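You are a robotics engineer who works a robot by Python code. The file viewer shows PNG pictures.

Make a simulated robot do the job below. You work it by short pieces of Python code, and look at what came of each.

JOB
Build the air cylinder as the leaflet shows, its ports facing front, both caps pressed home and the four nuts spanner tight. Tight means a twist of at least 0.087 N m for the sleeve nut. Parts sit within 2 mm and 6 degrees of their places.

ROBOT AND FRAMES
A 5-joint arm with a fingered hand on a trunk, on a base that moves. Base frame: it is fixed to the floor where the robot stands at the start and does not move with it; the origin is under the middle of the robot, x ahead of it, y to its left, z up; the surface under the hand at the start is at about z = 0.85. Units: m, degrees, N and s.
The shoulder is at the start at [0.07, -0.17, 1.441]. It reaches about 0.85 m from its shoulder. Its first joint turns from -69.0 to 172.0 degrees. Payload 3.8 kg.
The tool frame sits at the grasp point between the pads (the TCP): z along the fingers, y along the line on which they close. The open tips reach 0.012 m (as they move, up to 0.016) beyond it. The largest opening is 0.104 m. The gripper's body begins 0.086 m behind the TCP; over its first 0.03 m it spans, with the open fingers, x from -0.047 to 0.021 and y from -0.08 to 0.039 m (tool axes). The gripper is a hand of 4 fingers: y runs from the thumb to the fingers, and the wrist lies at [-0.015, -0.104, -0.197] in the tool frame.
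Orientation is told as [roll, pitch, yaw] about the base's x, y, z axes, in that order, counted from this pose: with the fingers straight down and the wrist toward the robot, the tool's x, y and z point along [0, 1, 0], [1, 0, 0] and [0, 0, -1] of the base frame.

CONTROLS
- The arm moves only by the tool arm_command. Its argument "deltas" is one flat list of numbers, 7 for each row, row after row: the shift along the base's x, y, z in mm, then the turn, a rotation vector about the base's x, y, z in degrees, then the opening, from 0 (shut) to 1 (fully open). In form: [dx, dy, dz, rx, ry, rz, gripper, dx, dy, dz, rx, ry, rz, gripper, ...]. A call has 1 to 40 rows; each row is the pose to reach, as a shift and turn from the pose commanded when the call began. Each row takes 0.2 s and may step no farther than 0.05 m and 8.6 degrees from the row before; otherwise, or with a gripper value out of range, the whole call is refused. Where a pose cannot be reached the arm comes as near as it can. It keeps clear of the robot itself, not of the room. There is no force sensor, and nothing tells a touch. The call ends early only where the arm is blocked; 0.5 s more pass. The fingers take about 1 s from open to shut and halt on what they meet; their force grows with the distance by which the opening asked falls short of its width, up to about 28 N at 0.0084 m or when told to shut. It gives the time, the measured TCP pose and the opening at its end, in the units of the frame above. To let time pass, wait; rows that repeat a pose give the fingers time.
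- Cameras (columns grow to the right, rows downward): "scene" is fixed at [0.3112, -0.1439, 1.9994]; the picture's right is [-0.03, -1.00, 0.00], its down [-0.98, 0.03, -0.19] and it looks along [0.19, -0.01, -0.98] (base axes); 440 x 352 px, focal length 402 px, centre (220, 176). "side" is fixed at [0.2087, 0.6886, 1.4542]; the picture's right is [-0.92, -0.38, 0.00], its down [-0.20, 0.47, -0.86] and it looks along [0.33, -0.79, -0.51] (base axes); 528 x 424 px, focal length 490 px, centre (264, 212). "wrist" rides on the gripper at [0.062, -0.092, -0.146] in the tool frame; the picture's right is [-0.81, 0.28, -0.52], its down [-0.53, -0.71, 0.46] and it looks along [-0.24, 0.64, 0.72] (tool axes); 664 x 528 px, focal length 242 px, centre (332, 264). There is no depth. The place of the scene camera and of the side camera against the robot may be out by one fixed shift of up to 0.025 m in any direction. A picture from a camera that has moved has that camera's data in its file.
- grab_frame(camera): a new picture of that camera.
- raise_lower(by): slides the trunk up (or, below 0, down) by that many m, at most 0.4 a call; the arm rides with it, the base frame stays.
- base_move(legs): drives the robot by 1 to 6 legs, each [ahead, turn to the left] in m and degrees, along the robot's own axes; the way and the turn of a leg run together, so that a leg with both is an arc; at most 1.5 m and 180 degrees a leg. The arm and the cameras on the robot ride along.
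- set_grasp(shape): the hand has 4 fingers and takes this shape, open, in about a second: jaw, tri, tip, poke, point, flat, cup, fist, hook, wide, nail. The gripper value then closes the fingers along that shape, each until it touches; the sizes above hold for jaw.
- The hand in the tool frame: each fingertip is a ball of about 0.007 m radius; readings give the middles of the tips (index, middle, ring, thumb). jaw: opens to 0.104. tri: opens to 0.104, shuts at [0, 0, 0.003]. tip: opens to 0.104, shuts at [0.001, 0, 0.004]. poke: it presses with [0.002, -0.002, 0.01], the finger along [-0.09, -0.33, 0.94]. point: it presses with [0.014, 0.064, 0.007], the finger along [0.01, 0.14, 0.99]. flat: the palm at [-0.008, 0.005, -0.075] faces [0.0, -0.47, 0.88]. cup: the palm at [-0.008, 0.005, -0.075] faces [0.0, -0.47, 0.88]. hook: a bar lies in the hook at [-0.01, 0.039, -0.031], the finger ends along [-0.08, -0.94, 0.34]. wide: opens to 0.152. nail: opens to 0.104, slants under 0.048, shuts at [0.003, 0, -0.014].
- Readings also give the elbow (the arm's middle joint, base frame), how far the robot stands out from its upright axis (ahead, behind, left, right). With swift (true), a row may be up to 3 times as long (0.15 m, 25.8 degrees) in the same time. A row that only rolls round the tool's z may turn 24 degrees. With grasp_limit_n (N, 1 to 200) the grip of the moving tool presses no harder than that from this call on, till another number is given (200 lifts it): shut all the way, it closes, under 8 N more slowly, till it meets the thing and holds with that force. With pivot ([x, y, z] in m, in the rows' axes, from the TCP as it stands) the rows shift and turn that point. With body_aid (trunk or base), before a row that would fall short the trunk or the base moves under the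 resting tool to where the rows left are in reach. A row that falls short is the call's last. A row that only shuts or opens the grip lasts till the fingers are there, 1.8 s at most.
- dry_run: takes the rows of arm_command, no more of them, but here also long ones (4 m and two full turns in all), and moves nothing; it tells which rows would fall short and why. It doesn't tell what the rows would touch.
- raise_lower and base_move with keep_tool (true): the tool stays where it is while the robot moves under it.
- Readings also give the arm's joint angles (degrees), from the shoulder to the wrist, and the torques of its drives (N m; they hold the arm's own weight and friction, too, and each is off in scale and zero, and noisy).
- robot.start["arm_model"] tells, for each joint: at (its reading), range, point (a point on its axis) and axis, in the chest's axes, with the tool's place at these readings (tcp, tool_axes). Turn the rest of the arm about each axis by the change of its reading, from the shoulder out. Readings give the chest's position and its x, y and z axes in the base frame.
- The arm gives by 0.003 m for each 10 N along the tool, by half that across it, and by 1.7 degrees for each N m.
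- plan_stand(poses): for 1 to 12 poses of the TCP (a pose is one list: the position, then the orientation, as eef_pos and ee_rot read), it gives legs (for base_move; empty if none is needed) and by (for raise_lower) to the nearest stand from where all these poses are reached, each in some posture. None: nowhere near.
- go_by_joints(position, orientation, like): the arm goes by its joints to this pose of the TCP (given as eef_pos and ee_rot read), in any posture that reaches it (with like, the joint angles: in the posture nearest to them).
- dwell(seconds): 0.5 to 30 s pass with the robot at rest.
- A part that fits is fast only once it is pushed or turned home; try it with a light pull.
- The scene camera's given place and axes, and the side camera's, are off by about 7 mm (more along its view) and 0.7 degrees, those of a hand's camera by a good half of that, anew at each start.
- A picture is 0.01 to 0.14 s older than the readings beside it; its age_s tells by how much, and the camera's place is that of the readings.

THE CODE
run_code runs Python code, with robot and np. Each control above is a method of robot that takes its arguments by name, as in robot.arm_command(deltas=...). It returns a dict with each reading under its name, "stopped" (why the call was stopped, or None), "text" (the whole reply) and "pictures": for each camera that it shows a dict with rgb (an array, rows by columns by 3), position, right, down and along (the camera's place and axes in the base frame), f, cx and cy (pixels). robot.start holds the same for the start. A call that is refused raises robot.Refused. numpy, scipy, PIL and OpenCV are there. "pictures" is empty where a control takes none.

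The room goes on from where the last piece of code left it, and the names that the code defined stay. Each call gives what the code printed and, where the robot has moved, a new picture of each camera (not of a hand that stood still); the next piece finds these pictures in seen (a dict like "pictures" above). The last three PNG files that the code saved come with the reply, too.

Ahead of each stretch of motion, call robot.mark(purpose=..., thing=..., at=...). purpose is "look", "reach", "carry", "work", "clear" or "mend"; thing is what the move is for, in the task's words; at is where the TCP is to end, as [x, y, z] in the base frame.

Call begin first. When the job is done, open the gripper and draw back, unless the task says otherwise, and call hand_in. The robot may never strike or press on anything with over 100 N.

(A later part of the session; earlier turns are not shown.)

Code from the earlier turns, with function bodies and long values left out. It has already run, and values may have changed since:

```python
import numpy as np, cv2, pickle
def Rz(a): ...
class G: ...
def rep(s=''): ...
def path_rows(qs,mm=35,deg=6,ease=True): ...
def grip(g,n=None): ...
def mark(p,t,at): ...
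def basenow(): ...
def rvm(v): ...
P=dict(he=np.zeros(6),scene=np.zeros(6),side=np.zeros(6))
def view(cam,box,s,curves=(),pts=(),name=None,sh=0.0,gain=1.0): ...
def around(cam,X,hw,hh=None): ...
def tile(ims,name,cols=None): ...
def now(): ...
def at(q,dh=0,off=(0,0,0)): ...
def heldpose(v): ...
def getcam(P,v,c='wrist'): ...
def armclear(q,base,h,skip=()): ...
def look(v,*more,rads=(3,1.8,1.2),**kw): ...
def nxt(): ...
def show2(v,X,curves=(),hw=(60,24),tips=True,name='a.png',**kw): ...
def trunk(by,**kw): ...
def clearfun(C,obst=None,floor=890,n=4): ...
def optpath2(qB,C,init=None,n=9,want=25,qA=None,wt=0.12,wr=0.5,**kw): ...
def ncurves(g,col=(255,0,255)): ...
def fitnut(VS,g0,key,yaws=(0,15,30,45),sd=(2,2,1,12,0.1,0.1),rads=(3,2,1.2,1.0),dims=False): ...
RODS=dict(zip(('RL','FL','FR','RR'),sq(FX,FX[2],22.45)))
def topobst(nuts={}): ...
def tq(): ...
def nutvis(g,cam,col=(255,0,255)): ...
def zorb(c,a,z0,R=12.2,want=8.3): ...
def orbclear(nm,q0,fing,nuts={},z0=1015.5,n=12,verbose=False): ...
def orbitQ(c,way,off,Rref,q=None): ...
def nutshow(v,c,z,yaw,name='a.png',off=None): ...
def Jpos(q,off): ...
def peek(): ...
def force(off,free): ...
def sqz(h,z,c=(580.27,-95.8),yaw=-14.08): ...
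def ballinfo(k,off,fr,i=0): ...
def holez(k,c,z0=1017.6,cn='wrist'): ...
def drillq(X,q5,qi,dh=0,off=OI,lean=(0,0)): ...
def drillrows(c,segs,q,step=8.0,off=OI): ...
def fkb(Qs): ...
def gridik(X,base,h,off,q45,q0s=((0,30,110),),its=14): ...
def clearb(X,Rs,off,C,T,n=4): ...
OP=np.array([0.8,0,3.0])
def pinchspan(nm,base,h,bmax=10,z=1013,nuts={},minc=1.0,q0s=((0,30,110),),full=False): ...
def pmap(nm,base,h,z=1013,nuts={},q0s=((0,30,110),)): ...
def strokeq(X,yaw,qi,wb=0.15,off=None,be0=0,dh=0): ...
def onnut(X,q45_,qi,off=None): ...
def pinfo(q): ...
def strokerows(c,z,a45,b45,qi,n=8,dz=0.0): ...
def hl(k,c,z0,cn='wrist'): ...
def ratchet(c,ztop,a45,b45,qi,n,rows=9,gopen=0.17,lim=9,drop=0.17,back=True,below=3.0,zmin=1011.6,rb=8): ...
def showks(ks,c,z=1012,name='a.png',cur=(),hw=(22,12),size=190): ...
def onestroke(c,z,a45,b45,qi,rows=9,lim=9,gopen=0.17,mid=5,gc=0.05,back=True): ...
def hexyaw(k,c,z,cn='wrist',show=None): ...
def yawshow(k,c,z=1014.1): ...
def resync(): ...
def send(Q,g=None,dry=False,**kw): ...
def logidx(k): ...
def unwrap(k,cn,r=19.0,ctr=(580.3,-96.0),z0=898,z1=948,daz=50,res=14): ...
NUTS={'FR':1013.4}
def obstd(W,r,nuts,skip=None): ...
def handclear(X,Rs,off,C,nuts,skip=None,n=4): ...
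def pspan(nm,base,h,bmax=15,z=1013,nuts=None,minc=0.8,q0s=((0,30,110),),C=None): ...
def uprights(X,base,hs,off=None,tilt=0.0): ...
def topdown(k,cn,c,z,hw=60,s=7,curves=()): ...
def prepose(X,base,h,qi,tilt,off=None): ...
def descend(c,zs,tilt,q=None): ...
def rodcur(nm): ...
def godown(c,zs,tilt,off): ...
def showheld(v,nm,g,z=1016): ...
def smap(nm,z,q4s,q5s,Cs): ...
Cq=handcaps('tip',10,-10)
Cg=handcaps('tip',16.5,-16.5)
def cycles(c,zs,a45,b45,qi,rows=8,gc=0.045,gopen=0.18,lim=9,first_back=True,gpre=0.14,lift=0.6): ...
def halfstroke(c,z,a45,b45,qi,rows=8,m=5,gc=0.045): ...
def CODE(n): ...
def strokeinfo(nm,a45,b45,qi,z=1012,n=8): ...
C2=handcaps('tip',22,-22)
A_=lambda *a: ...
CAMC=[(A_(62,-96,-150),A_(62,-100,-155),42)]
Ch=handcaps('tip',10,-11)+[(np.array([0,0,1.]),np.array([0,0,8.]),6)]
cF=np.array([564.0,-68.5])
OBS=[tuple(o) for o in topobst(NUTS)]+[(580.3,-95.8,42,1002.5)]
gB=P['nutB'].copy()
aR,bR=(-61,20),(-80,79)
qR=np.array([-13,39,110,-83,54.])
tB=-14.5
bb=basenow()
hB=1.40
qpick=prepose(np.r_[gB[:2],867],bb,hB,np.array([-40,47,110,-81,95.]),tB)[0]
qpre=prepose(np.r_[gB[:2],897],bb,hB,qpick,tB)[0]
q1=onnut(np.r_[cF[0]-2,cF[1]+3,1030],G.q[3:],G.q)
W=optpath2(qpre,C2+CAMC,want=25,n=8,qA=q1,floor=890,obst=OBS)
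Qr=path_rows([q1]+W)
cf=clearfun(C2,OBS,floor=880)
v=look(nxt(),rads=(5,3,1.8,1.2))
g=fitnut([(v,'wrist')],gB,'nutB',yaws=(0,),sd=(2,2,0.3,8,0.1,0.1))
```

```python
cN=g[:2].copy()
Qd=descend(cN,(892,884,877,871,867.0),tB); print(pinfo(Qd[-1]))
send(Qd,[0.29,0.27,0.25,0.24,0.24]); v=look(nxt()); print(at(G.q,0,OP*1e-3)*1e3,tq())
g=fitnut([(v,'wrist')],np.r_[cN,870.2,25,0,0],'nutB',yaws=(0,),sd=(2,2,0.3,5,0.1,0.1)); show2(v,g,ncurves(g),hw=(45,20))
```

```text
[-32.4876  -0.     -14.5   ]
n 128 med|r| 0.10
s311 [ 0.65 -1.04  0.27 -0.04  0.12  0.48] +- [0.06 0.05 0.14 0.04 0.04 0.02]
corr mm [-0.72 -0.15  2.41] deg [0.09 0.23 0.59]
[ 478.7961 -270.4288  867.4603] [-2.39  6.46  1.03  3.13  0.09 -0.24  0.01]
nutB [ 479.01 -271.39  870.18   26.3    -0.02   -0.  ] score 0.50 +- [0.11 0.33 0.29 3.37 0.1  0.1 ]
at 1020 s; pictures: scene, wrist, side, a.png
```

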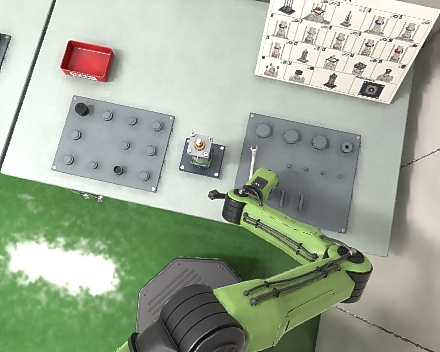

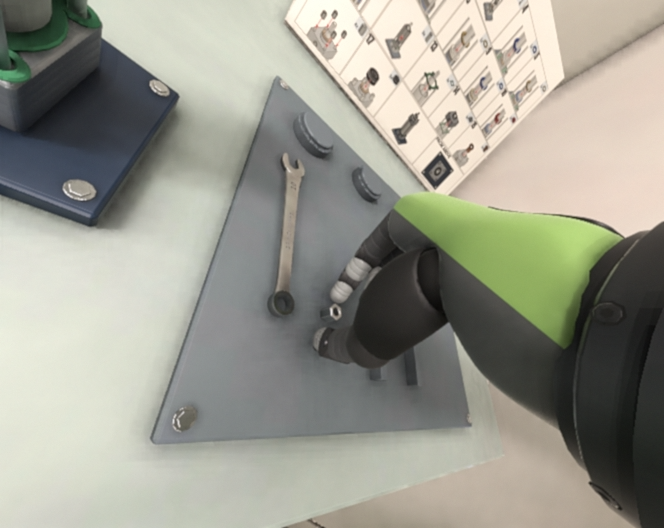

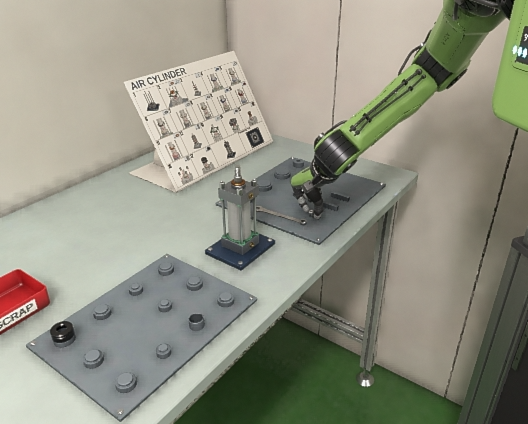

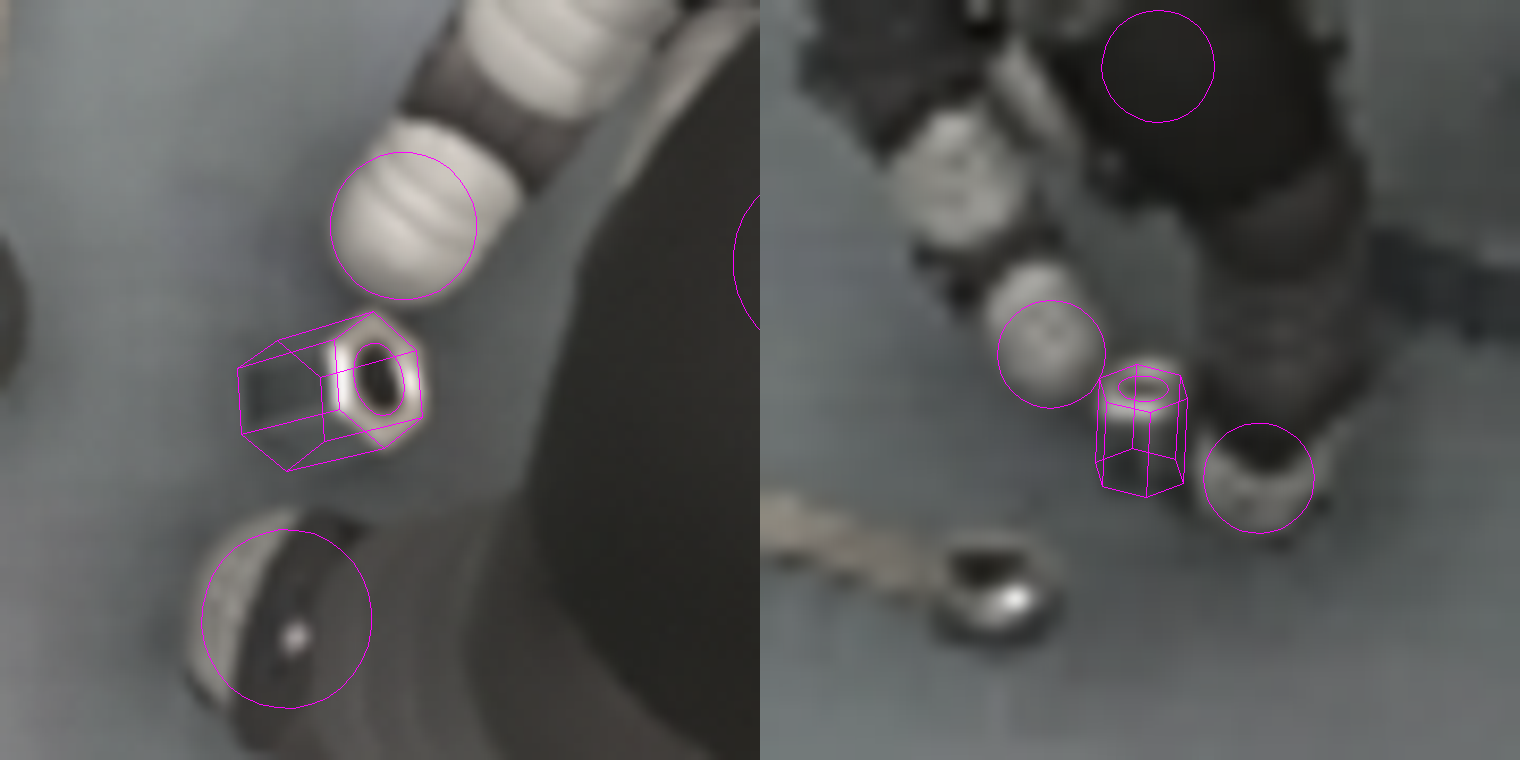

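```python
cN=g[:2].copy()
grip(0,5); print(G.w,np.array(G.r['fingertips'])[[0,3]]*1e3)
p,R=now(); G.ho=R.T@(np.r_[cN,870.4]*1e-3-p); G.hR=R.T@Rz(pinfo(G.q)[0]); print(G.ho*1e3)
mark('carry','nut (rear right)',np.r_[RODS['RR'],1018]*1e-3); trunk(1.4845-G.hc); v=look(nxt()); g=heldpose(v); print(g,G.w,G.h,np.array(G.r['fingertips'])[[0,3]]*1e3)
g2=fitnut([(v,'wrist'),(v,'side')],g,'nut2',yaws=(0,),sd=(1,1,1,5,5,5)); show2(v,g,ncurves(g),hw=(45,16),tips=False)
```

```text
0.0081 [[  0.9  11.    4. ]
 [  0.5 -12.9   3.2]]
[-0.6108  0.683   0.3228]
n 153 med|r| 0.17
s312 [-0.33 -0.63  0.04 -0.27 -0.09 -0.02] +- [0.13 0.07 0.2  0.04 0.05 0.03]
corr mm [-1.2  -0.19  0.57] deg [0.01 0.23 0.02]
[ 478.5322 -271.4372  953.0593  -32.6223   -0.0864    0.0082] 0.0057 1.4845 [[  0.4  10.    4.4]
 [ -0.6 -11.5   3.4]]
nut2 [ 478.22 -270.95  952.38  -38.48    3.54    4.3 ] score 0.27 +- [0.39 0.69 0.5  4.2  3.13 2.51]
at 1022 s; pictures: scene, wrist, side, a.png
```

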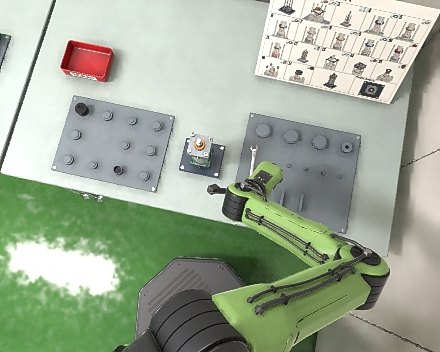

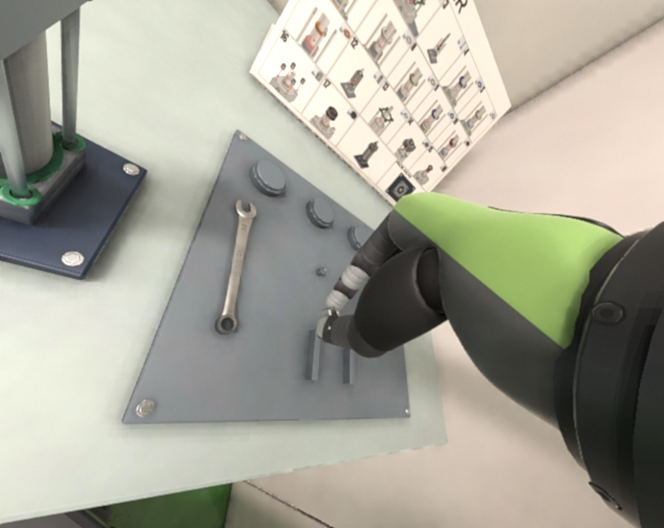

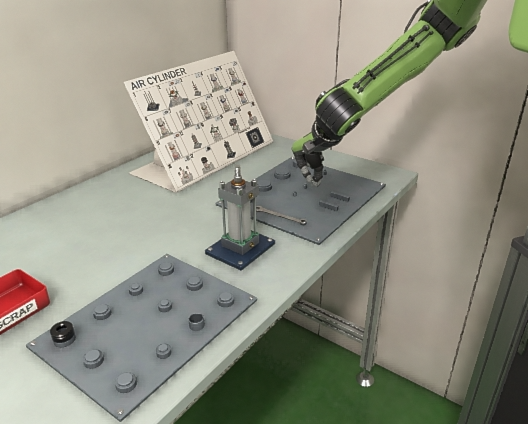

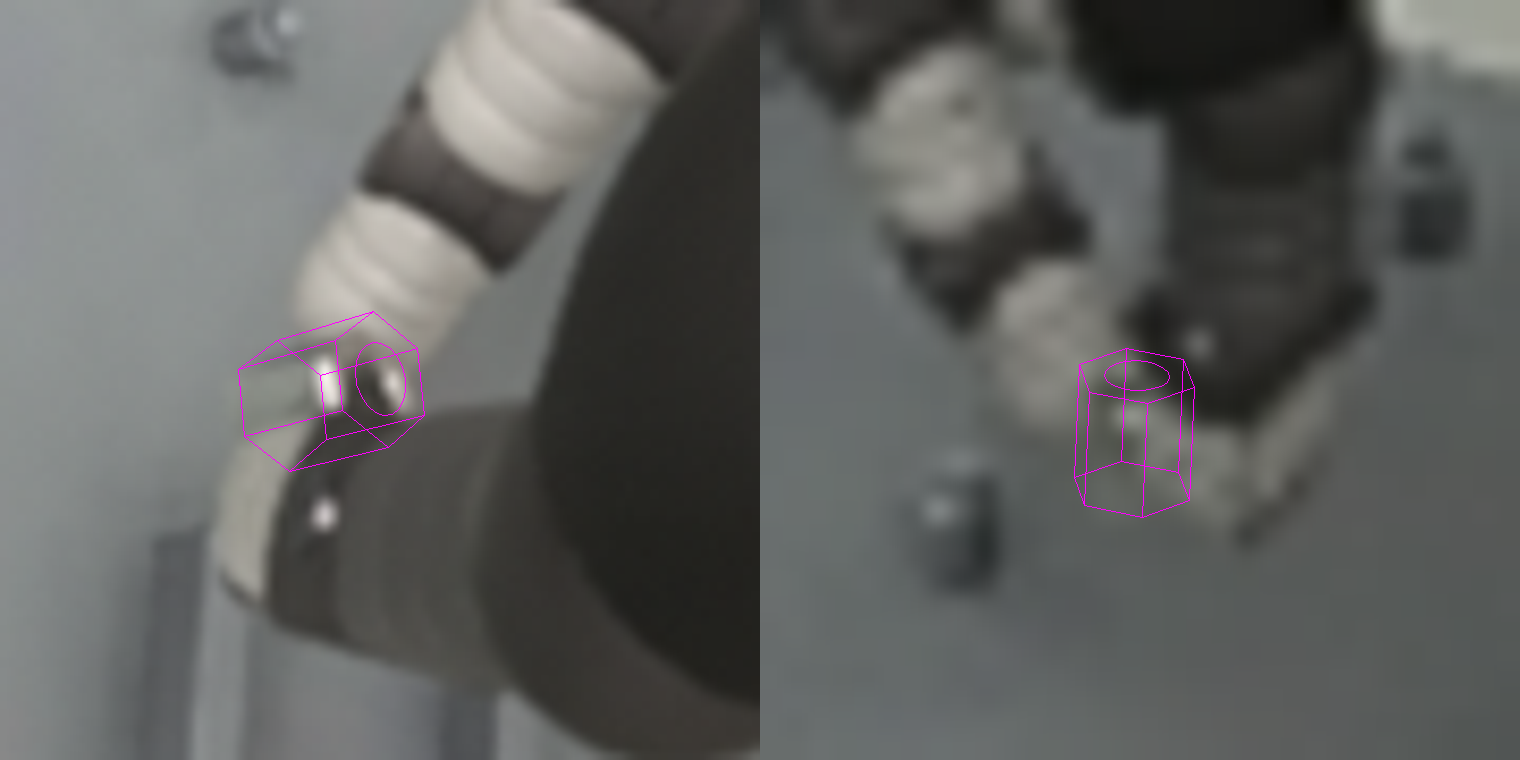

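```python
G.ho=np.array([-0.3,-0.3,1.2])*1e-3; HO=G.ho*1e3
G.dp=np.array([-0.8,-1.0,1.8])*1e-3; G.dR=rvm(np.array([-0.05,0.05,0.05]))
cRR=np.array(RODS['RR'])
qB,cst,y=prepose(np.r_[cRR,1029],basenow(),G.h,qR,tB,off=HO); qB2=prepose(np.r_[cRR+[0,-8],1050],basenow(),G.h,qB,tB,off=HO)[0]; print(qB,cst,y,qB2)
W=optpath2(qB2,Ch+CAMC,want=22,n=7,floor=890,obst=OBS); qmid=prepose(np.r_[cRR+[0,-2],1040],basenow(),G.h,qB,tB,off=HO)[0]
Qr=path_rows(W+[qmid,qB],mm=38); cf=clearfun(Ch,OBS,floor=880)
for q in Qr: print(q.round(),(at(q)*1e3).round(),pinfo(q).round(),round(cf(q).min()),armclear(q,basenow(),G.h))
```

```text
[-11.7853  39.3343 111.4198 -86.6707  54.8927] 1.8703272764388458e-26 -6.80655658575637 [ -7.9888  39.6316 112.1005 -97.6894  61.8628]
[-38.  46. 111. -83.  93.] [ 488. -261.  960.] [-32.   0. -14.] 67 (78, 'cam', 'cage')
[-33.  45. 112. -86.  88.] [ 507. -238.  974.] [-29.   0. -15.] 80 (70, 'cam', 'cage')
[-27.  44. 113. -89.  82.] [ 529. -212.  991.] [-27.   1. -15.] 68 (70, 'cam', 'cage')
[-22.  43. 113. -92.  76.] [ 551. -186. 1008.] [-24.   1. -15.] 44 (71, 'wrist', 'cage')
[-16.  42. 113. -95.  69.] [ 572. -161. 1027.] [-22.   0. -15.] 24 (79, 'wrist', 'cage')
[ -9.  40. 112. -97.  64.] [ 593. -136. 1047.] [-20.   0. -14.] 19 (96, 'wrist', 'cage')
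[ -9.  40. 112. -94.  59.] [ 597. -127. 1045.] [-14.  -0. -15.] 12 (95, 'wrist', 'cage')
[-11.  39. 112. -89.  56.] [ 597. -123. 1037.] [ -9.   0. -14.] 7 (86, 'wrist', 'cage')
[-12.  39. 111. -87.  55.] [ 597. -122. 1030.] [ -7.  -0. -14.] 6 (80, 'wrist', 'cage')
at 1022 s; pictures: none, as the robot has not moved
```

```python
send(Qr,0.0); v=look(nxt()); rep(); g=heldpose(v); print(g,cRR,G.w,np.array(G.r['fingertips'])[[0,3]]*1e3)
g2=fitnut([(v,'wrist'),(v,'side')],g,'nut2',yaws=(0,),sd=(1,1,1,5,3,3))
showheld(v,'RR',g,1018)
```

```text
n 174 med|r| 0.13
s313 [ 0.12 -1.23 -0.85 -0.02 -0.02 -0.06] +- [0.16 0.11 0.15 0.03 0.06 0.04]
corr mm [-0.28 -0.32  1.77] deg [-0.22  0.33 -0.07]
 t1024.8 p [ 0.598  -0.1213  1.0307] rpy [-14.8   0.3  -6.8] w0.0057 h1.4845 base [ 0.0333 -0.0248 40.3   ] | meas-model mm [0.2 0.2 2.4] deg [-0.3  0.4  0. ]
[ 597.1032 -122.3513 1028.9756   -6.8726   -0.4622    0.1479] [ 596.5845 -123.0325] 0.0057 [[  0.4  10.    4.4]
 [ -0.6 -11.5   3.4]]
nut2 [ 597.62 -121.88 1030.1    -6.7    -1.23    2.08] score 0.21 +- [0.43 0.54 0.46 4.61 2.07 2.14]
at 1025 s; pictures: scene, wrist, side, a.png
```

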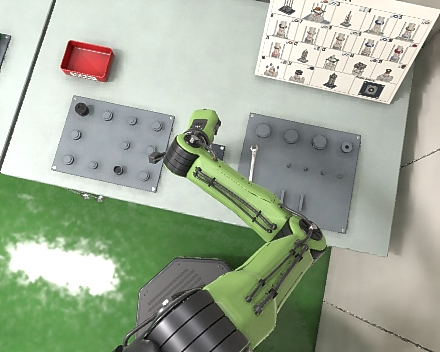

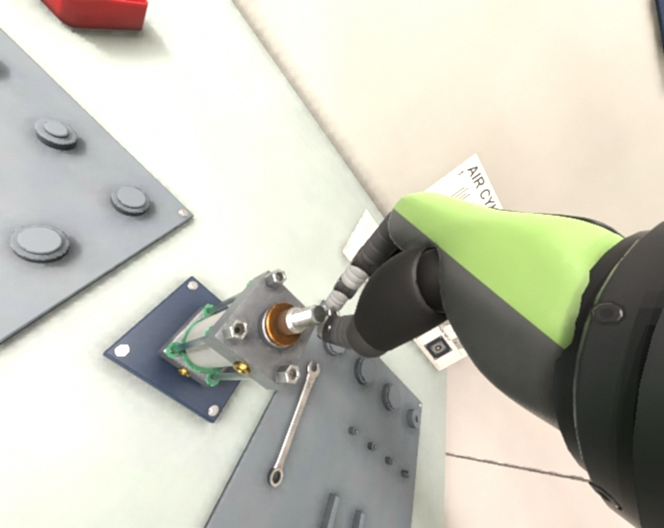

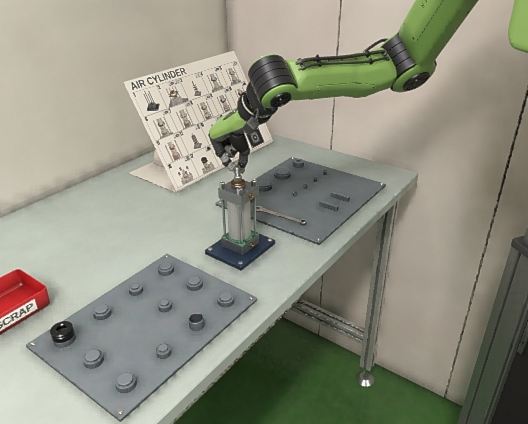

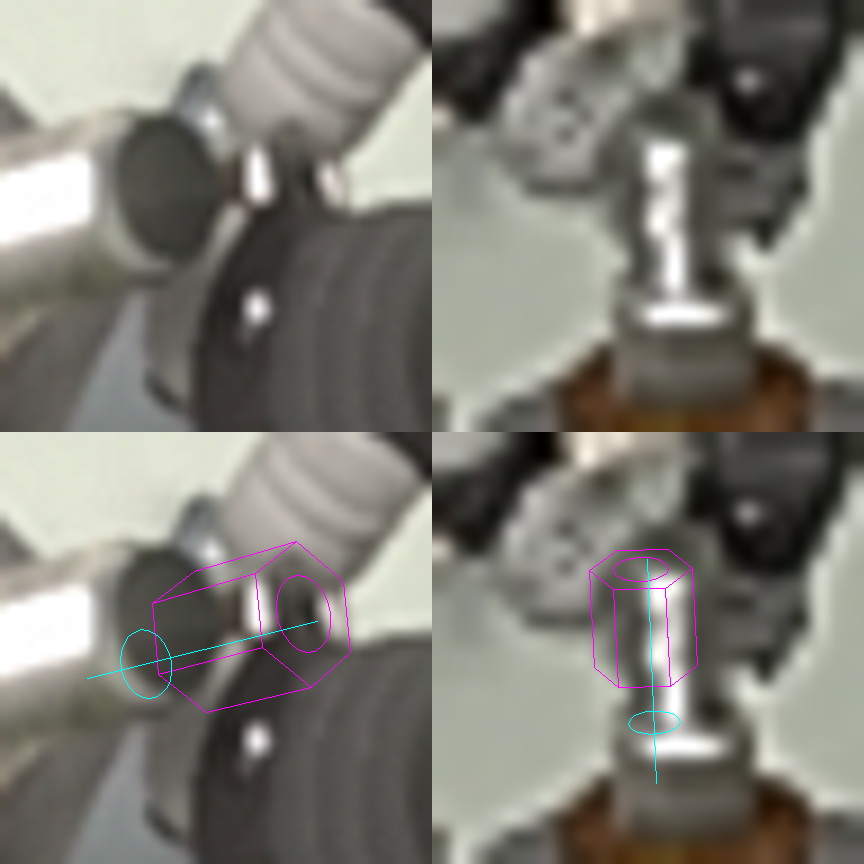

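```python
def seated(v,names=('FR','FL','RL'),z=1013.6,show=True):
    cam=getcam(P,v,'wrist'); ims=[]
    for nm in names:
        g_=fitnut([(v,'wrist')],np.r_[RODS[nm],z,14,0,0],'nutx',yaws=(0,),sd=(1.5,1.5,0.1,6,0.1,0.1),rads=(2,1.2,1.0)); print(nm,(g_[:2]-RODS[nm]).round(2))
        ims.append(view(cam,around(cam,np.r_[RODS[nm],z-5]*1e-3,18),10,sh=0.6,curves=nutvis(np.r_[RODS[nm],z,g_[3],0,0],cam)))
    if show: tile(ims,'b.png',cols=len(names))
seated(v)
```

```text
nutx [ 552.84 -111.59 1013.6    12.76   -0.01   -0.01] score 0.58 +- [0.08 0.12 0.1  2.07 0.1  0.1 ]
FR [-0.2   0.52]
nutx [ 563.8   -68.32 1013.59   13.63   -0.02   -0.  ] score 0.28 +- [0.1  0.1  0.1  3.17 0.1  0.1 ]
FL [-0.15  0.24]
nutx [ 607.44  -79.26 1013.6     8.47   -0.01   -0.01] score 0.55 +- [0.12 0.12 0.1  3.21 0.1  0.1 ]
RL [-0.07  0.22]
at 1025 s; pictures: b.png
```

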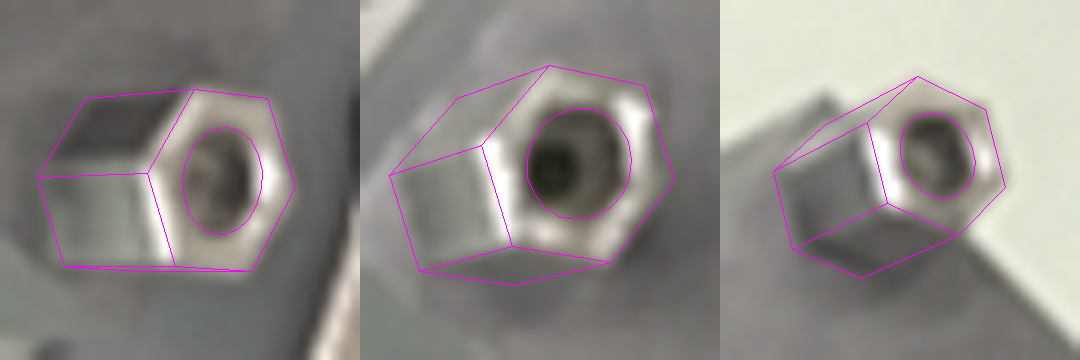

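```python
send(godown(cRR+[-0.1,0.3],(1026.0,1023.3),tB,HO),0.0); v=look(nxt()); g=heldpose(v); print(g,tq(),cRR); showheld(v,'RR',g); seated(v)
```

```text
n 180 med|r| 0.13
s314 [ 0.04 -1.15 -0.03 -0.06 -0.08 -0.04] +- [0.16 0.1  0.14 0.03 0.05 0.03]
corr mm [ 0.05 -0.14  2.44] deg [-0.27  0.25  0.12]
[ 596.8206 -122.5573 1023.9648   -4.4401   -0.3381   -0.2313] [6.96 8.1  1.48 6.08 0.03 0.08 0.08] [ 596.5845 -123.0325]
nutx [ 552.76 -111.66 1013.6    13.3    -0.02   -0.  ] score 0.51 +- [0.08 0.12 0.1  2.38 0.1  0.1 ]
FR [-0.27  0.45]
nutx [ 563.82  -68.25 1013.58   14.3    -0.01    0.  ] score 0.31 +- [0.1  0.1  0.1  3.35 0.1  0.1 ]
FL [-0.13  0.31]
nutx [ 607.56  -79.47 1013.6     9.45   -0.01   -0.01] score 0.51 +- [0.13 0.12 0.1  3.17 0.1  0.1 ]
RL [0.06 0.02]
at 1026 s; pictures: scene, wrist, side, a.png, b.png
```

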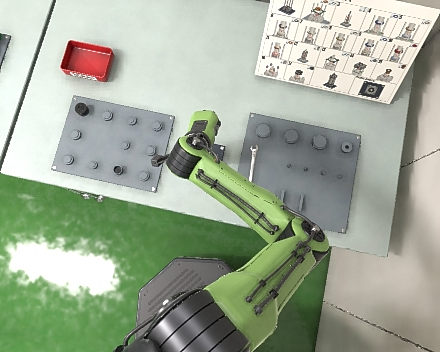

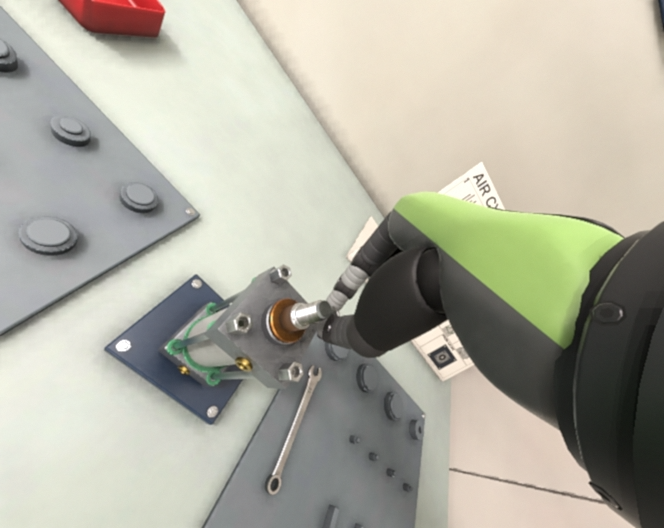

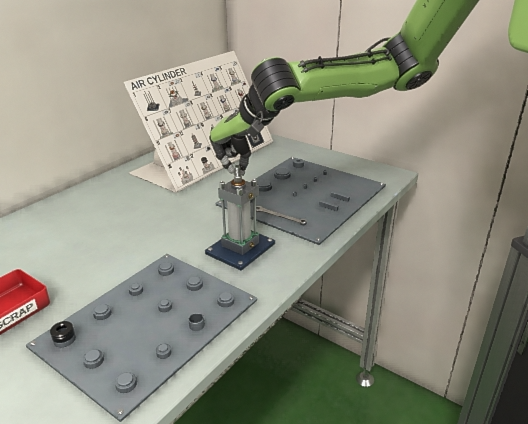

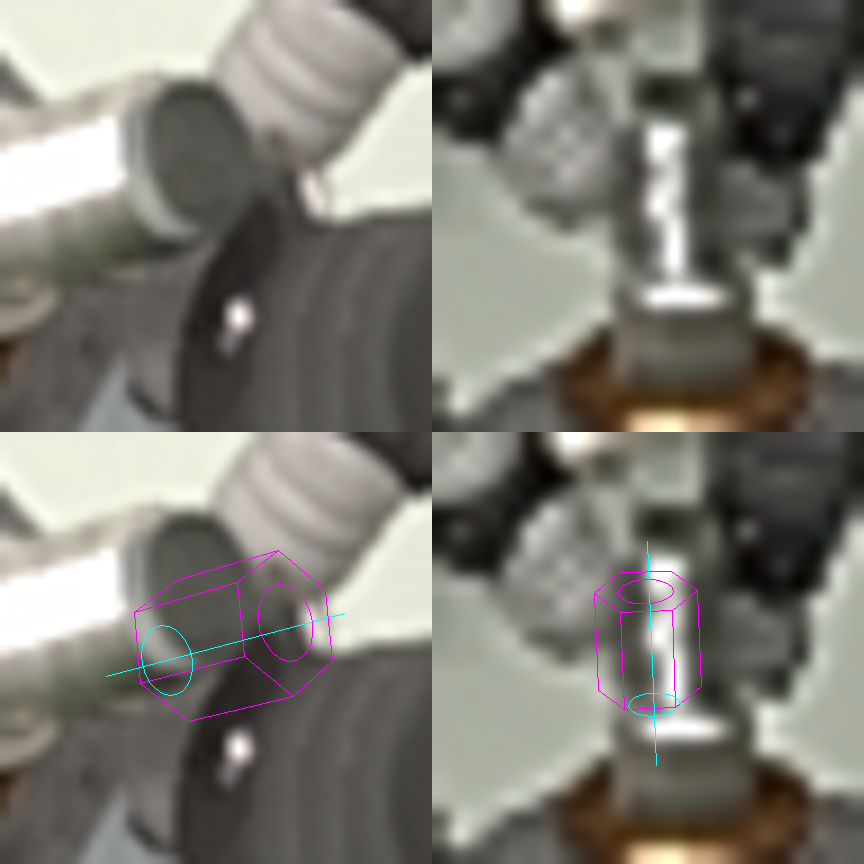

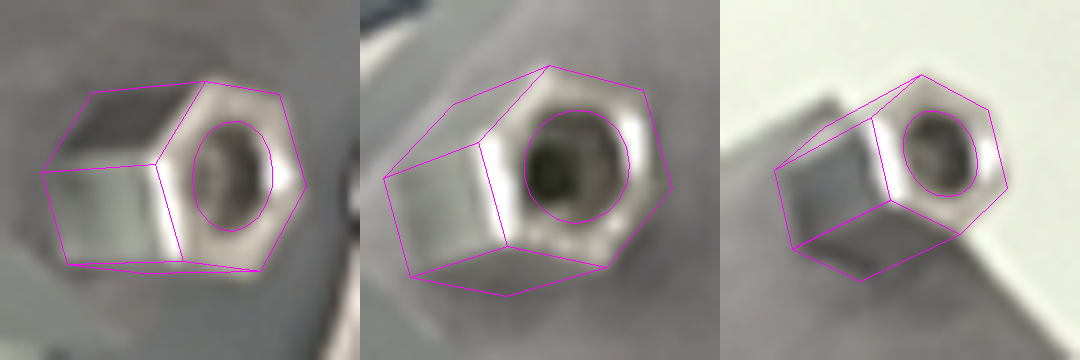

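```python
t_0=tq(); send(godown(cRR+[-0.15,0.25],(1022.0,1020,1018.2,1016.9),tB,HO),0.0); v=look(nxt()); g=heldpose(v); print(g,tq()-t_0,G.w,np.array(G.r['fingertips'])[[0,3]]*1e3); showheld(v,'RR',g,1012); print(G.q); rep()
```

```text
n 175 med|r| 0.11
s315 [ 0.85 -1.47 -0.94 -0.06 -0.04 -0.02] +- [0.16 0.1  0.14 0.03 0.05 0.03]
corr mm [ 0.1  -0.72  1.85] deg [-0.18  0.22 -0.05]
[ 596.4908 -123.3599 1016.3095   -2.7484   -0.1886   -0.1865] [-3.51 -0.11 -0.12 -0.15  0.02 -0.1  -0.13] 0.0052 [[  1.2  10.1   5.1]
 [  0.9 -11.8   3.1]]
[-13.8644  39.4142 110.3825 -81.2482  53.1041]
 t1026.7 p [ 0.5962 -0.1211  1.018 ] rpy [-14.4   0.   -2.7] w0.0052 h1.4845 base [ 0.0333 -0.0248 40.3   ] | meas-model mm [-0.5  1.   2.5] deg [-0.2  0.2 -0. ]
at 1027 s; pictures: scene, wrist, side, a.png
```

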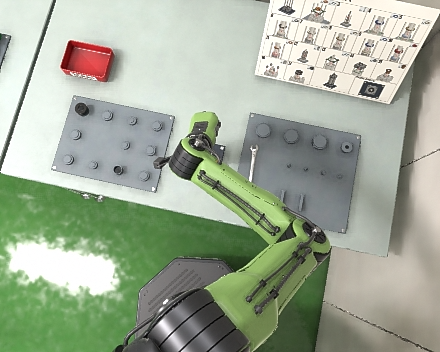

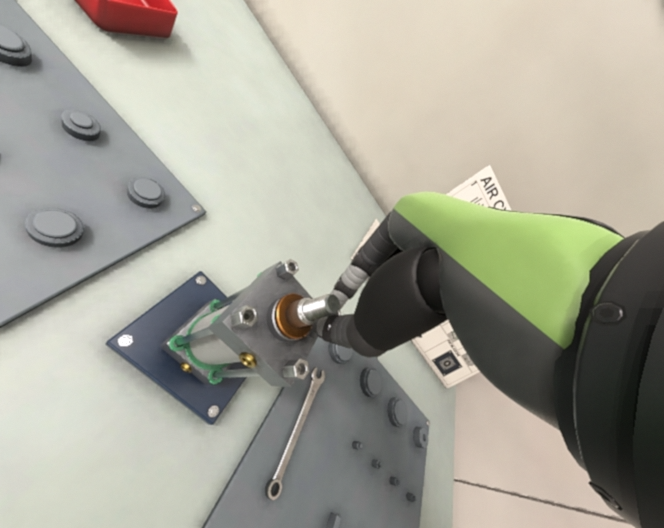

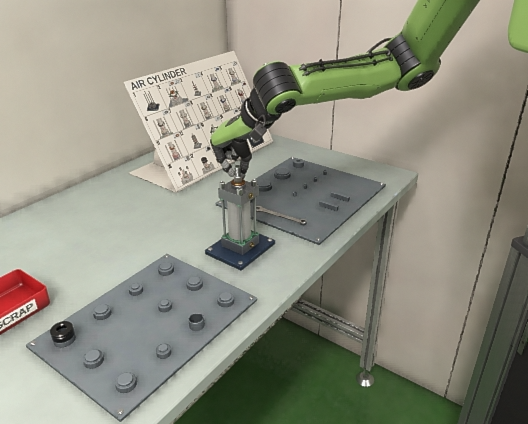

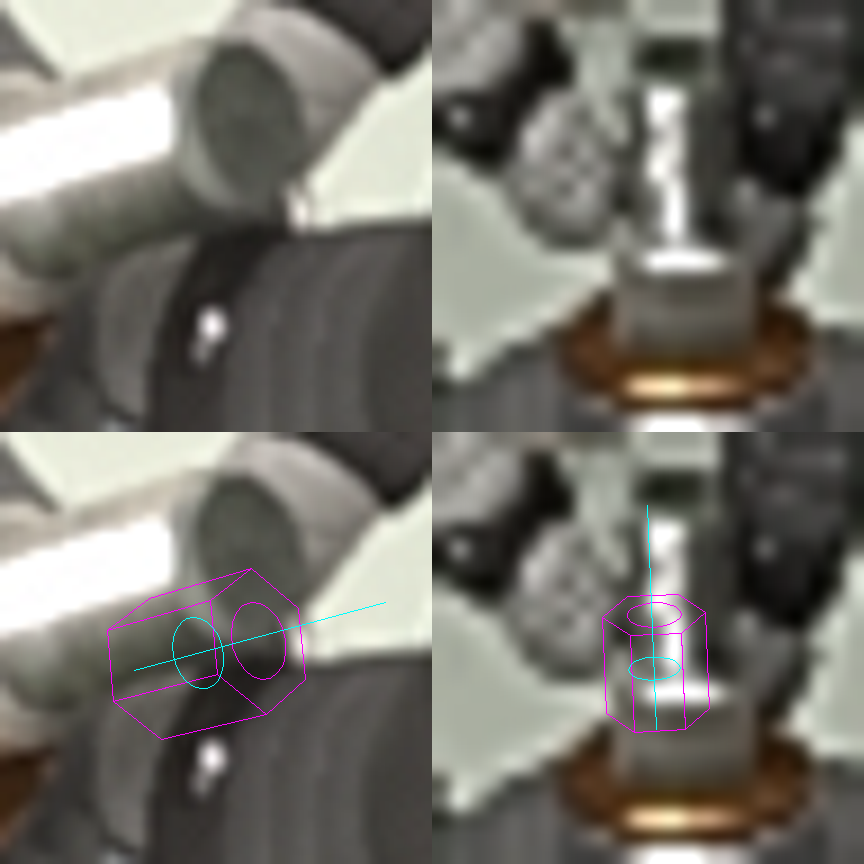

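```python
G.dp=np.array([0.0,-0.6,2.1])*1e-3; G.dR=rvm(np.array([-0.15,0.2,0.0]))
aR,bR=(-61,20),(-86,71); qR=G.q.copy(); zc=at(G.q,0,OP*1e-3)[2]*1e3; print(zc,at(G.q,0,OP*1e-3)*1e3)
cRR=np.array([596.5,-122.9]); strokeinfo('RR',aR,bR,qR,n=5)
S0=strokerows(cRR,zc-0.1,G.q[3:],bR,qR,n=4,dz=-0.6); mark('work','nut (rear right)',at(S0[-1]))
send(S0[1:]+[S0[-1]],[0]*4+[0.18]); k0=peek(); print(hexyaw(k0,cRR,1017.7),hl(k0,cRR,1017.7),holez(k0,cRR,1017.7))
showks([k0],cRR,1012,cur=[circ0(cRR,3.08,1017.6,24)*1e-3],size=230)
```

```text
1014.5450614040636 [ 596.7271 -122.633  1014.5451]
[-22.  43. 113. -61.  20.] [ 37.  -3. -30.] [np.float64(3.7), np.float64(4.3), np.float64(1.2), np.float64(2.1)] 0 61
[-21.  43. 112. -64.  27.] [ 30.  -1. -26.] [np.float64(3.9), np.float64(5.2), np.float64(1.4), np.float64(3.1)] 8 61
[-19.  42. 112. -70.  39.] [ 16.   0. -20.] [np.float64(4.1), np.float64(4.2), np.float64(1.6), np.float64(1.8)] 23 63
[-16.  41. 111. -77.  52.] [  2.   1. -14.] [np.float64(3.9), np.float64(3.8), np.float64(1.4), np.float64(1.3)] 39 64
[-14.  39. 110. -83.  64.] [-12.   1.  -9.] [np.float64(3.8), np.float64(2.8), np.float64(1.3), np.float64(1.2)] 54 65
[-13.  39. 109. -86.  71.] [-20.   1.  -6.] [np.float64(2.8), np.float64(0.7), np.float64(1.4), np.float64(-0.3)] 62 65
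n 178 med|r| 0.10
s316 [ 1.09 -0.87 -0.08 -0.07  0.01 -0.02] +- [0.13 0.11 0.15 0.03 0.05 0.04]
(np.float64(-24.0), np.float64(-0.6), np.float64(0.3), 116) 1014.87 (np.float64(1014.419999999996), 1.5069162228909063)
at 1029 s; pictures: scene, wrist, side, a.png
```

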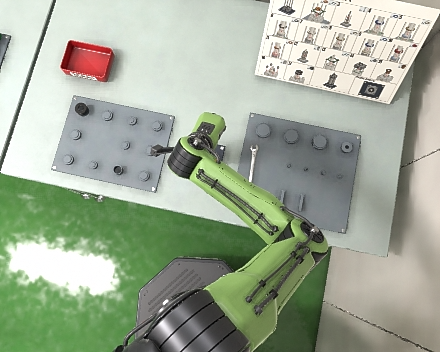

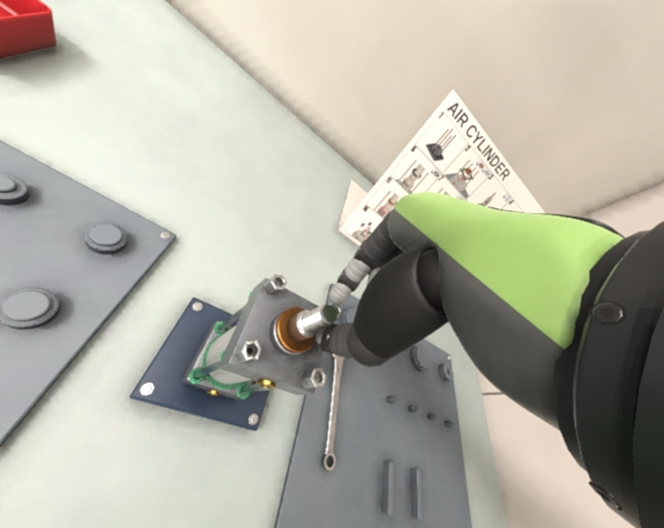

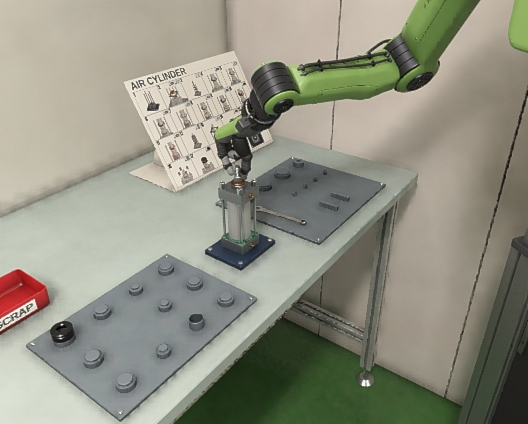

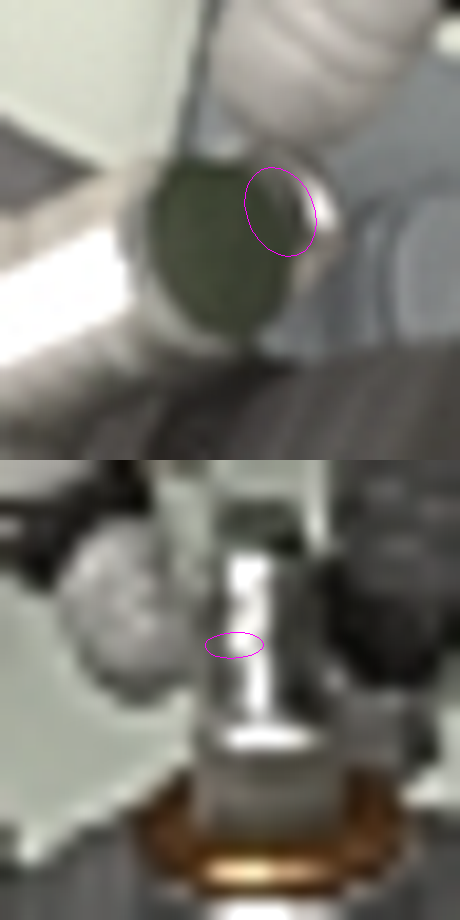

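```python
def swingback(c,z,a45,b45,qi,rows=10,g=0.18):
    Su=strokerows(c,z+0.6,a45,b45,qi,n=rows); Sd=strokerows(c,z,a45,b45,qi,n=rows,dz=-0.2); send(Su[-2:0:-1]+[Sd[0]],g)
cycles(cRR,[1013.7-0.17*i for i in range(6)],aR,bR,qR,rows=9); print(tq()); swingback(cRR,1012.7,aR,bR,qR,rows=9)
k1=peek(); rep(); print(tq(),hexyaw(k1,cRR,1016.5),hl(k1,cRR,1016.5),holez(k1,cRR,1016.5))
showks([k0,k1],cRR,1012,cur=[circ0(cRR,3.08,1017.6,24)*1e-3],size=230)
```

```text
[6.45 8.67 1.14 6.3  0.05 0.12 0.  ]
n 206 med|r| 0.12
s317 [-0.35  0.05 -0.82 -0.1  -0.03 -0.01] +- [0.17 0.09 0.11 0.03 0.05 0.03]
 t1065.3 p [ 0.597  -0.1218  1.0172] rpy [-29.8   2.3  37.4] w0.0213 h1.4845 base [ 0.0333 -0.0248 40.3   ] | meas-model mm [ 0.9 -0.2  3.6] deg [-0.1  0.   0.2]
[3.05 9.05 1.15 5.75 0.06 0.35 0.11] (np.float64(0.0), np.float64(-0.6), np.float64(-0.0), 254) 1016.67 (np.float64(1016.4999999999941), -0.32828626581846704)
at 1065 s; pictures: scene, wrist, side, a.png
```

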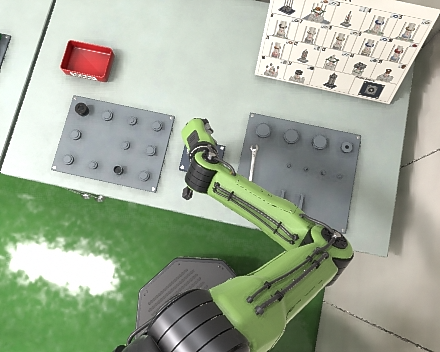

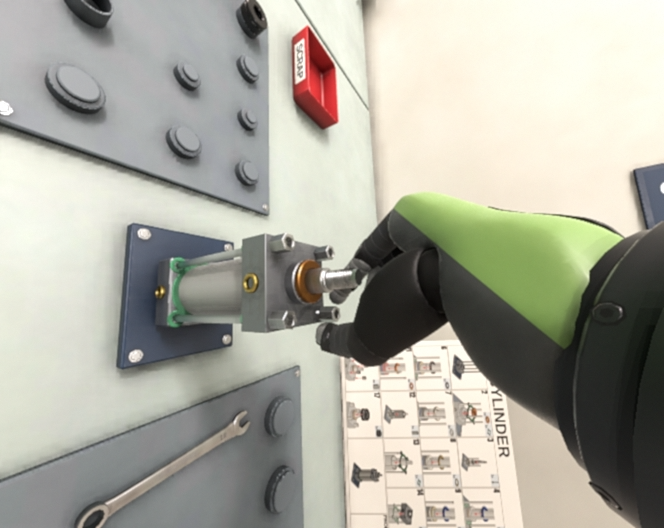

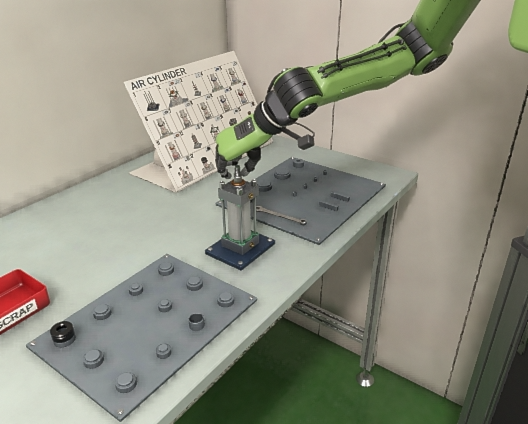

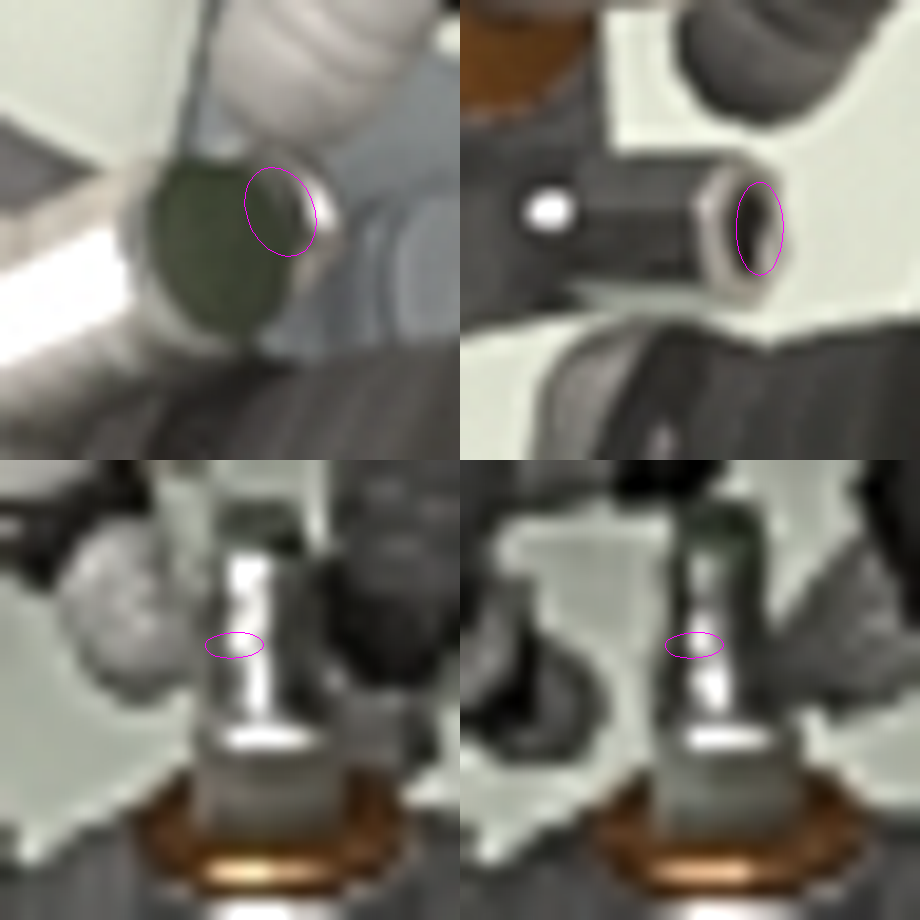

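```python
zs=[max(1012.7-0.17*i,1011.6) for i in range(12)]
cycles(cRR,zs[:1],aR,bR,qR,rows=9,first_back=False); aR=(-59,17); cycles(cRR,zs[1:],aR,bR,qR,rows=10); print(tq()); swingback(cRR,1011.6,aR,bR,qR,rows=10)
k2=peek(); rep(); print(tq(),hexyaw(k2,cRR,1014.6),hl(k2,cRR,1014.6),holez(k2,cRR,1014.6))
showks([k1,k2],cRR,1012,cur=[circ0(cRR,3.08,1013.6,24)*1e-3],size=230)
```

```text
[ 5.41  7.96  1.32  5.18  0.07  0.12 -0.02]
n 215 med|r| 0.11
s318 [-0.35 -0.22  0.35 -0.07 -0.04  0.05] +- [0.15 0.08 0.1  0.02 0.05 0.03]
 t1140.6 p [ 0.5962 -0.1225  1.0141] rpy [-31.3   2.9  40.9] w0.0194 h1.4845 base [ 0.0333 -0.0248 40.3   ] | meas-model mm [ 0.2 -1.   1.6] deg [-0.2  0.   0.3]
[4.55 7.77 1.27 5.69 0.08 0.2  0.06] (np.float64(0.0), np.float64(-0.9), np.float64(-0.3), 241) 1014.52 (np.float64(1014.419999999996), -0.12279002801396943)
at 1141 s; pictures: scene, wrist, side, a.png
```

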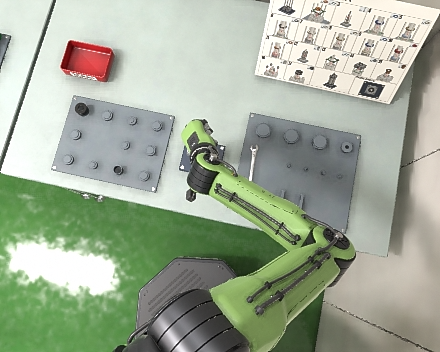

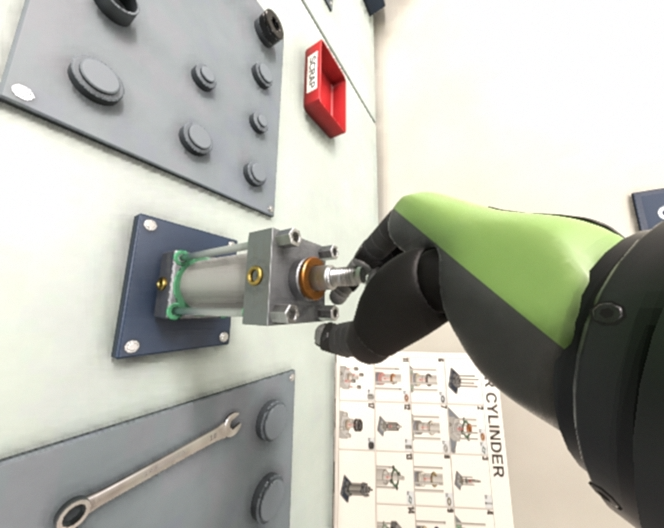

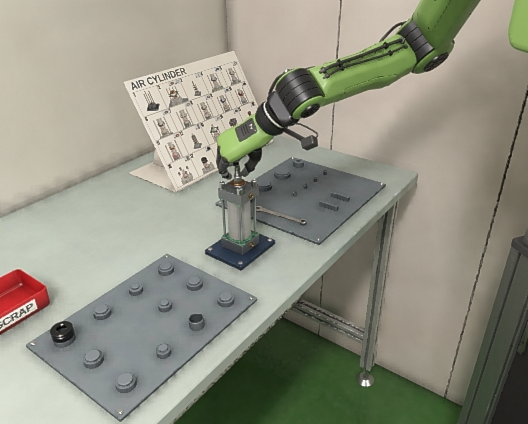

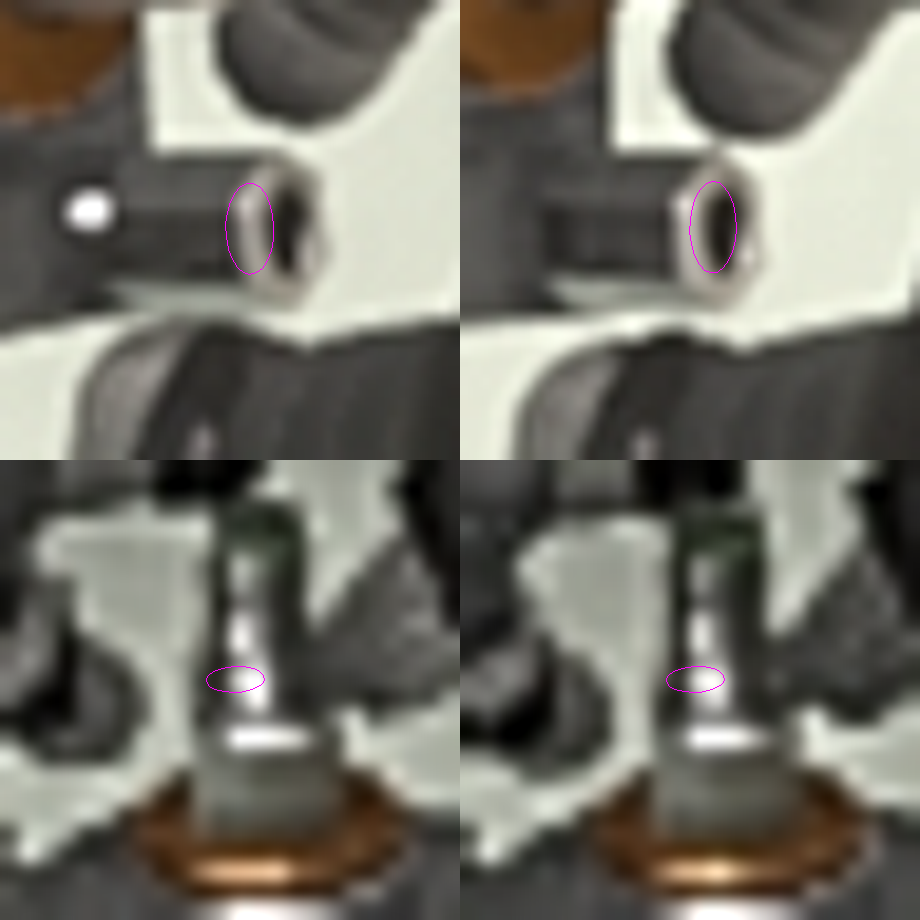

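```python
cycles(cRR,[1011.7]*6,aR,bR,qR,rows=10,first_back=False); print(tq()); swingback(cRR,1011.7,aR,bR,qR,rows=10)
k3=peek(); rep(); print(tq(),hexyaw(k3,cRR,1013.6),hl(k3,cRR,1013.6),holez(k3,cRR,1013.6))
showks([k2,k3],cRR,1012,cur=[circ0(cRR,3.08,1013.6,24)*1e-3],size=230); seated(k3,names=('FR','FL','RL','RR'))
```

```text
[5.58 8.15 1.29 6.03 0.03 0.18 0.01]
n 219 med|r| 0.15
s319 [ 0.32 -1.05 -0.96 -0.12 -0.09 -0.01] +- [0.15 0.08 0.1  0.02 0.05 0.03]
 t1178.6 p [ 0.595  -0.1215  1.0156] rpy [-31.    2.8  40.6] w0.0211 h1.4845 base [ 0.0333 -0.0248 40.3   ] | meas-model mm [-1.  0.  3.] deg [ 0.2  0.1 -0. ]
[2.87 9.08 1.11 6.4  0.04 0.27 0.1 ] (np.float64(-2.0), np.float64(-0.6), np.float64(-0.6), 252) 1013.87 (np.float64(1013.6399999999967), 0.10160704059546583)
nutx [ 553.02 -112.17 1013.6    11.23   -0.      0.01] score 0.39 +- [0.17 0.11 0.1  2.31 0.1  0.1 ]
FR [-0.02 -0.06]
nutx [ 563.6   -68.53 1013.59   13.36   -0.02   -0.01] score 0.62 +- [0.17 0.07 0.1  3.15 0.1  0.1 ]
FL [-0.35  0.03]
nutx [ 607.51  -79.54 1013.59   15.22   -0.01   -0.01] score 0.53 +- [0.24 0.09 0.1  3.28 0.1  0.1 ]
RL [ 0.01 -0.06]
nutx [ 596.57 -123.13 1013.6     6.17    0.     -0.01] score 0.36 +- [0.25 0.14 0.1  3.91 0.1  0.1 ]
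RR [-0.02 -0.1 ]
at 1179 s; pictures: scene, wrist, side, a.png, b.png
```

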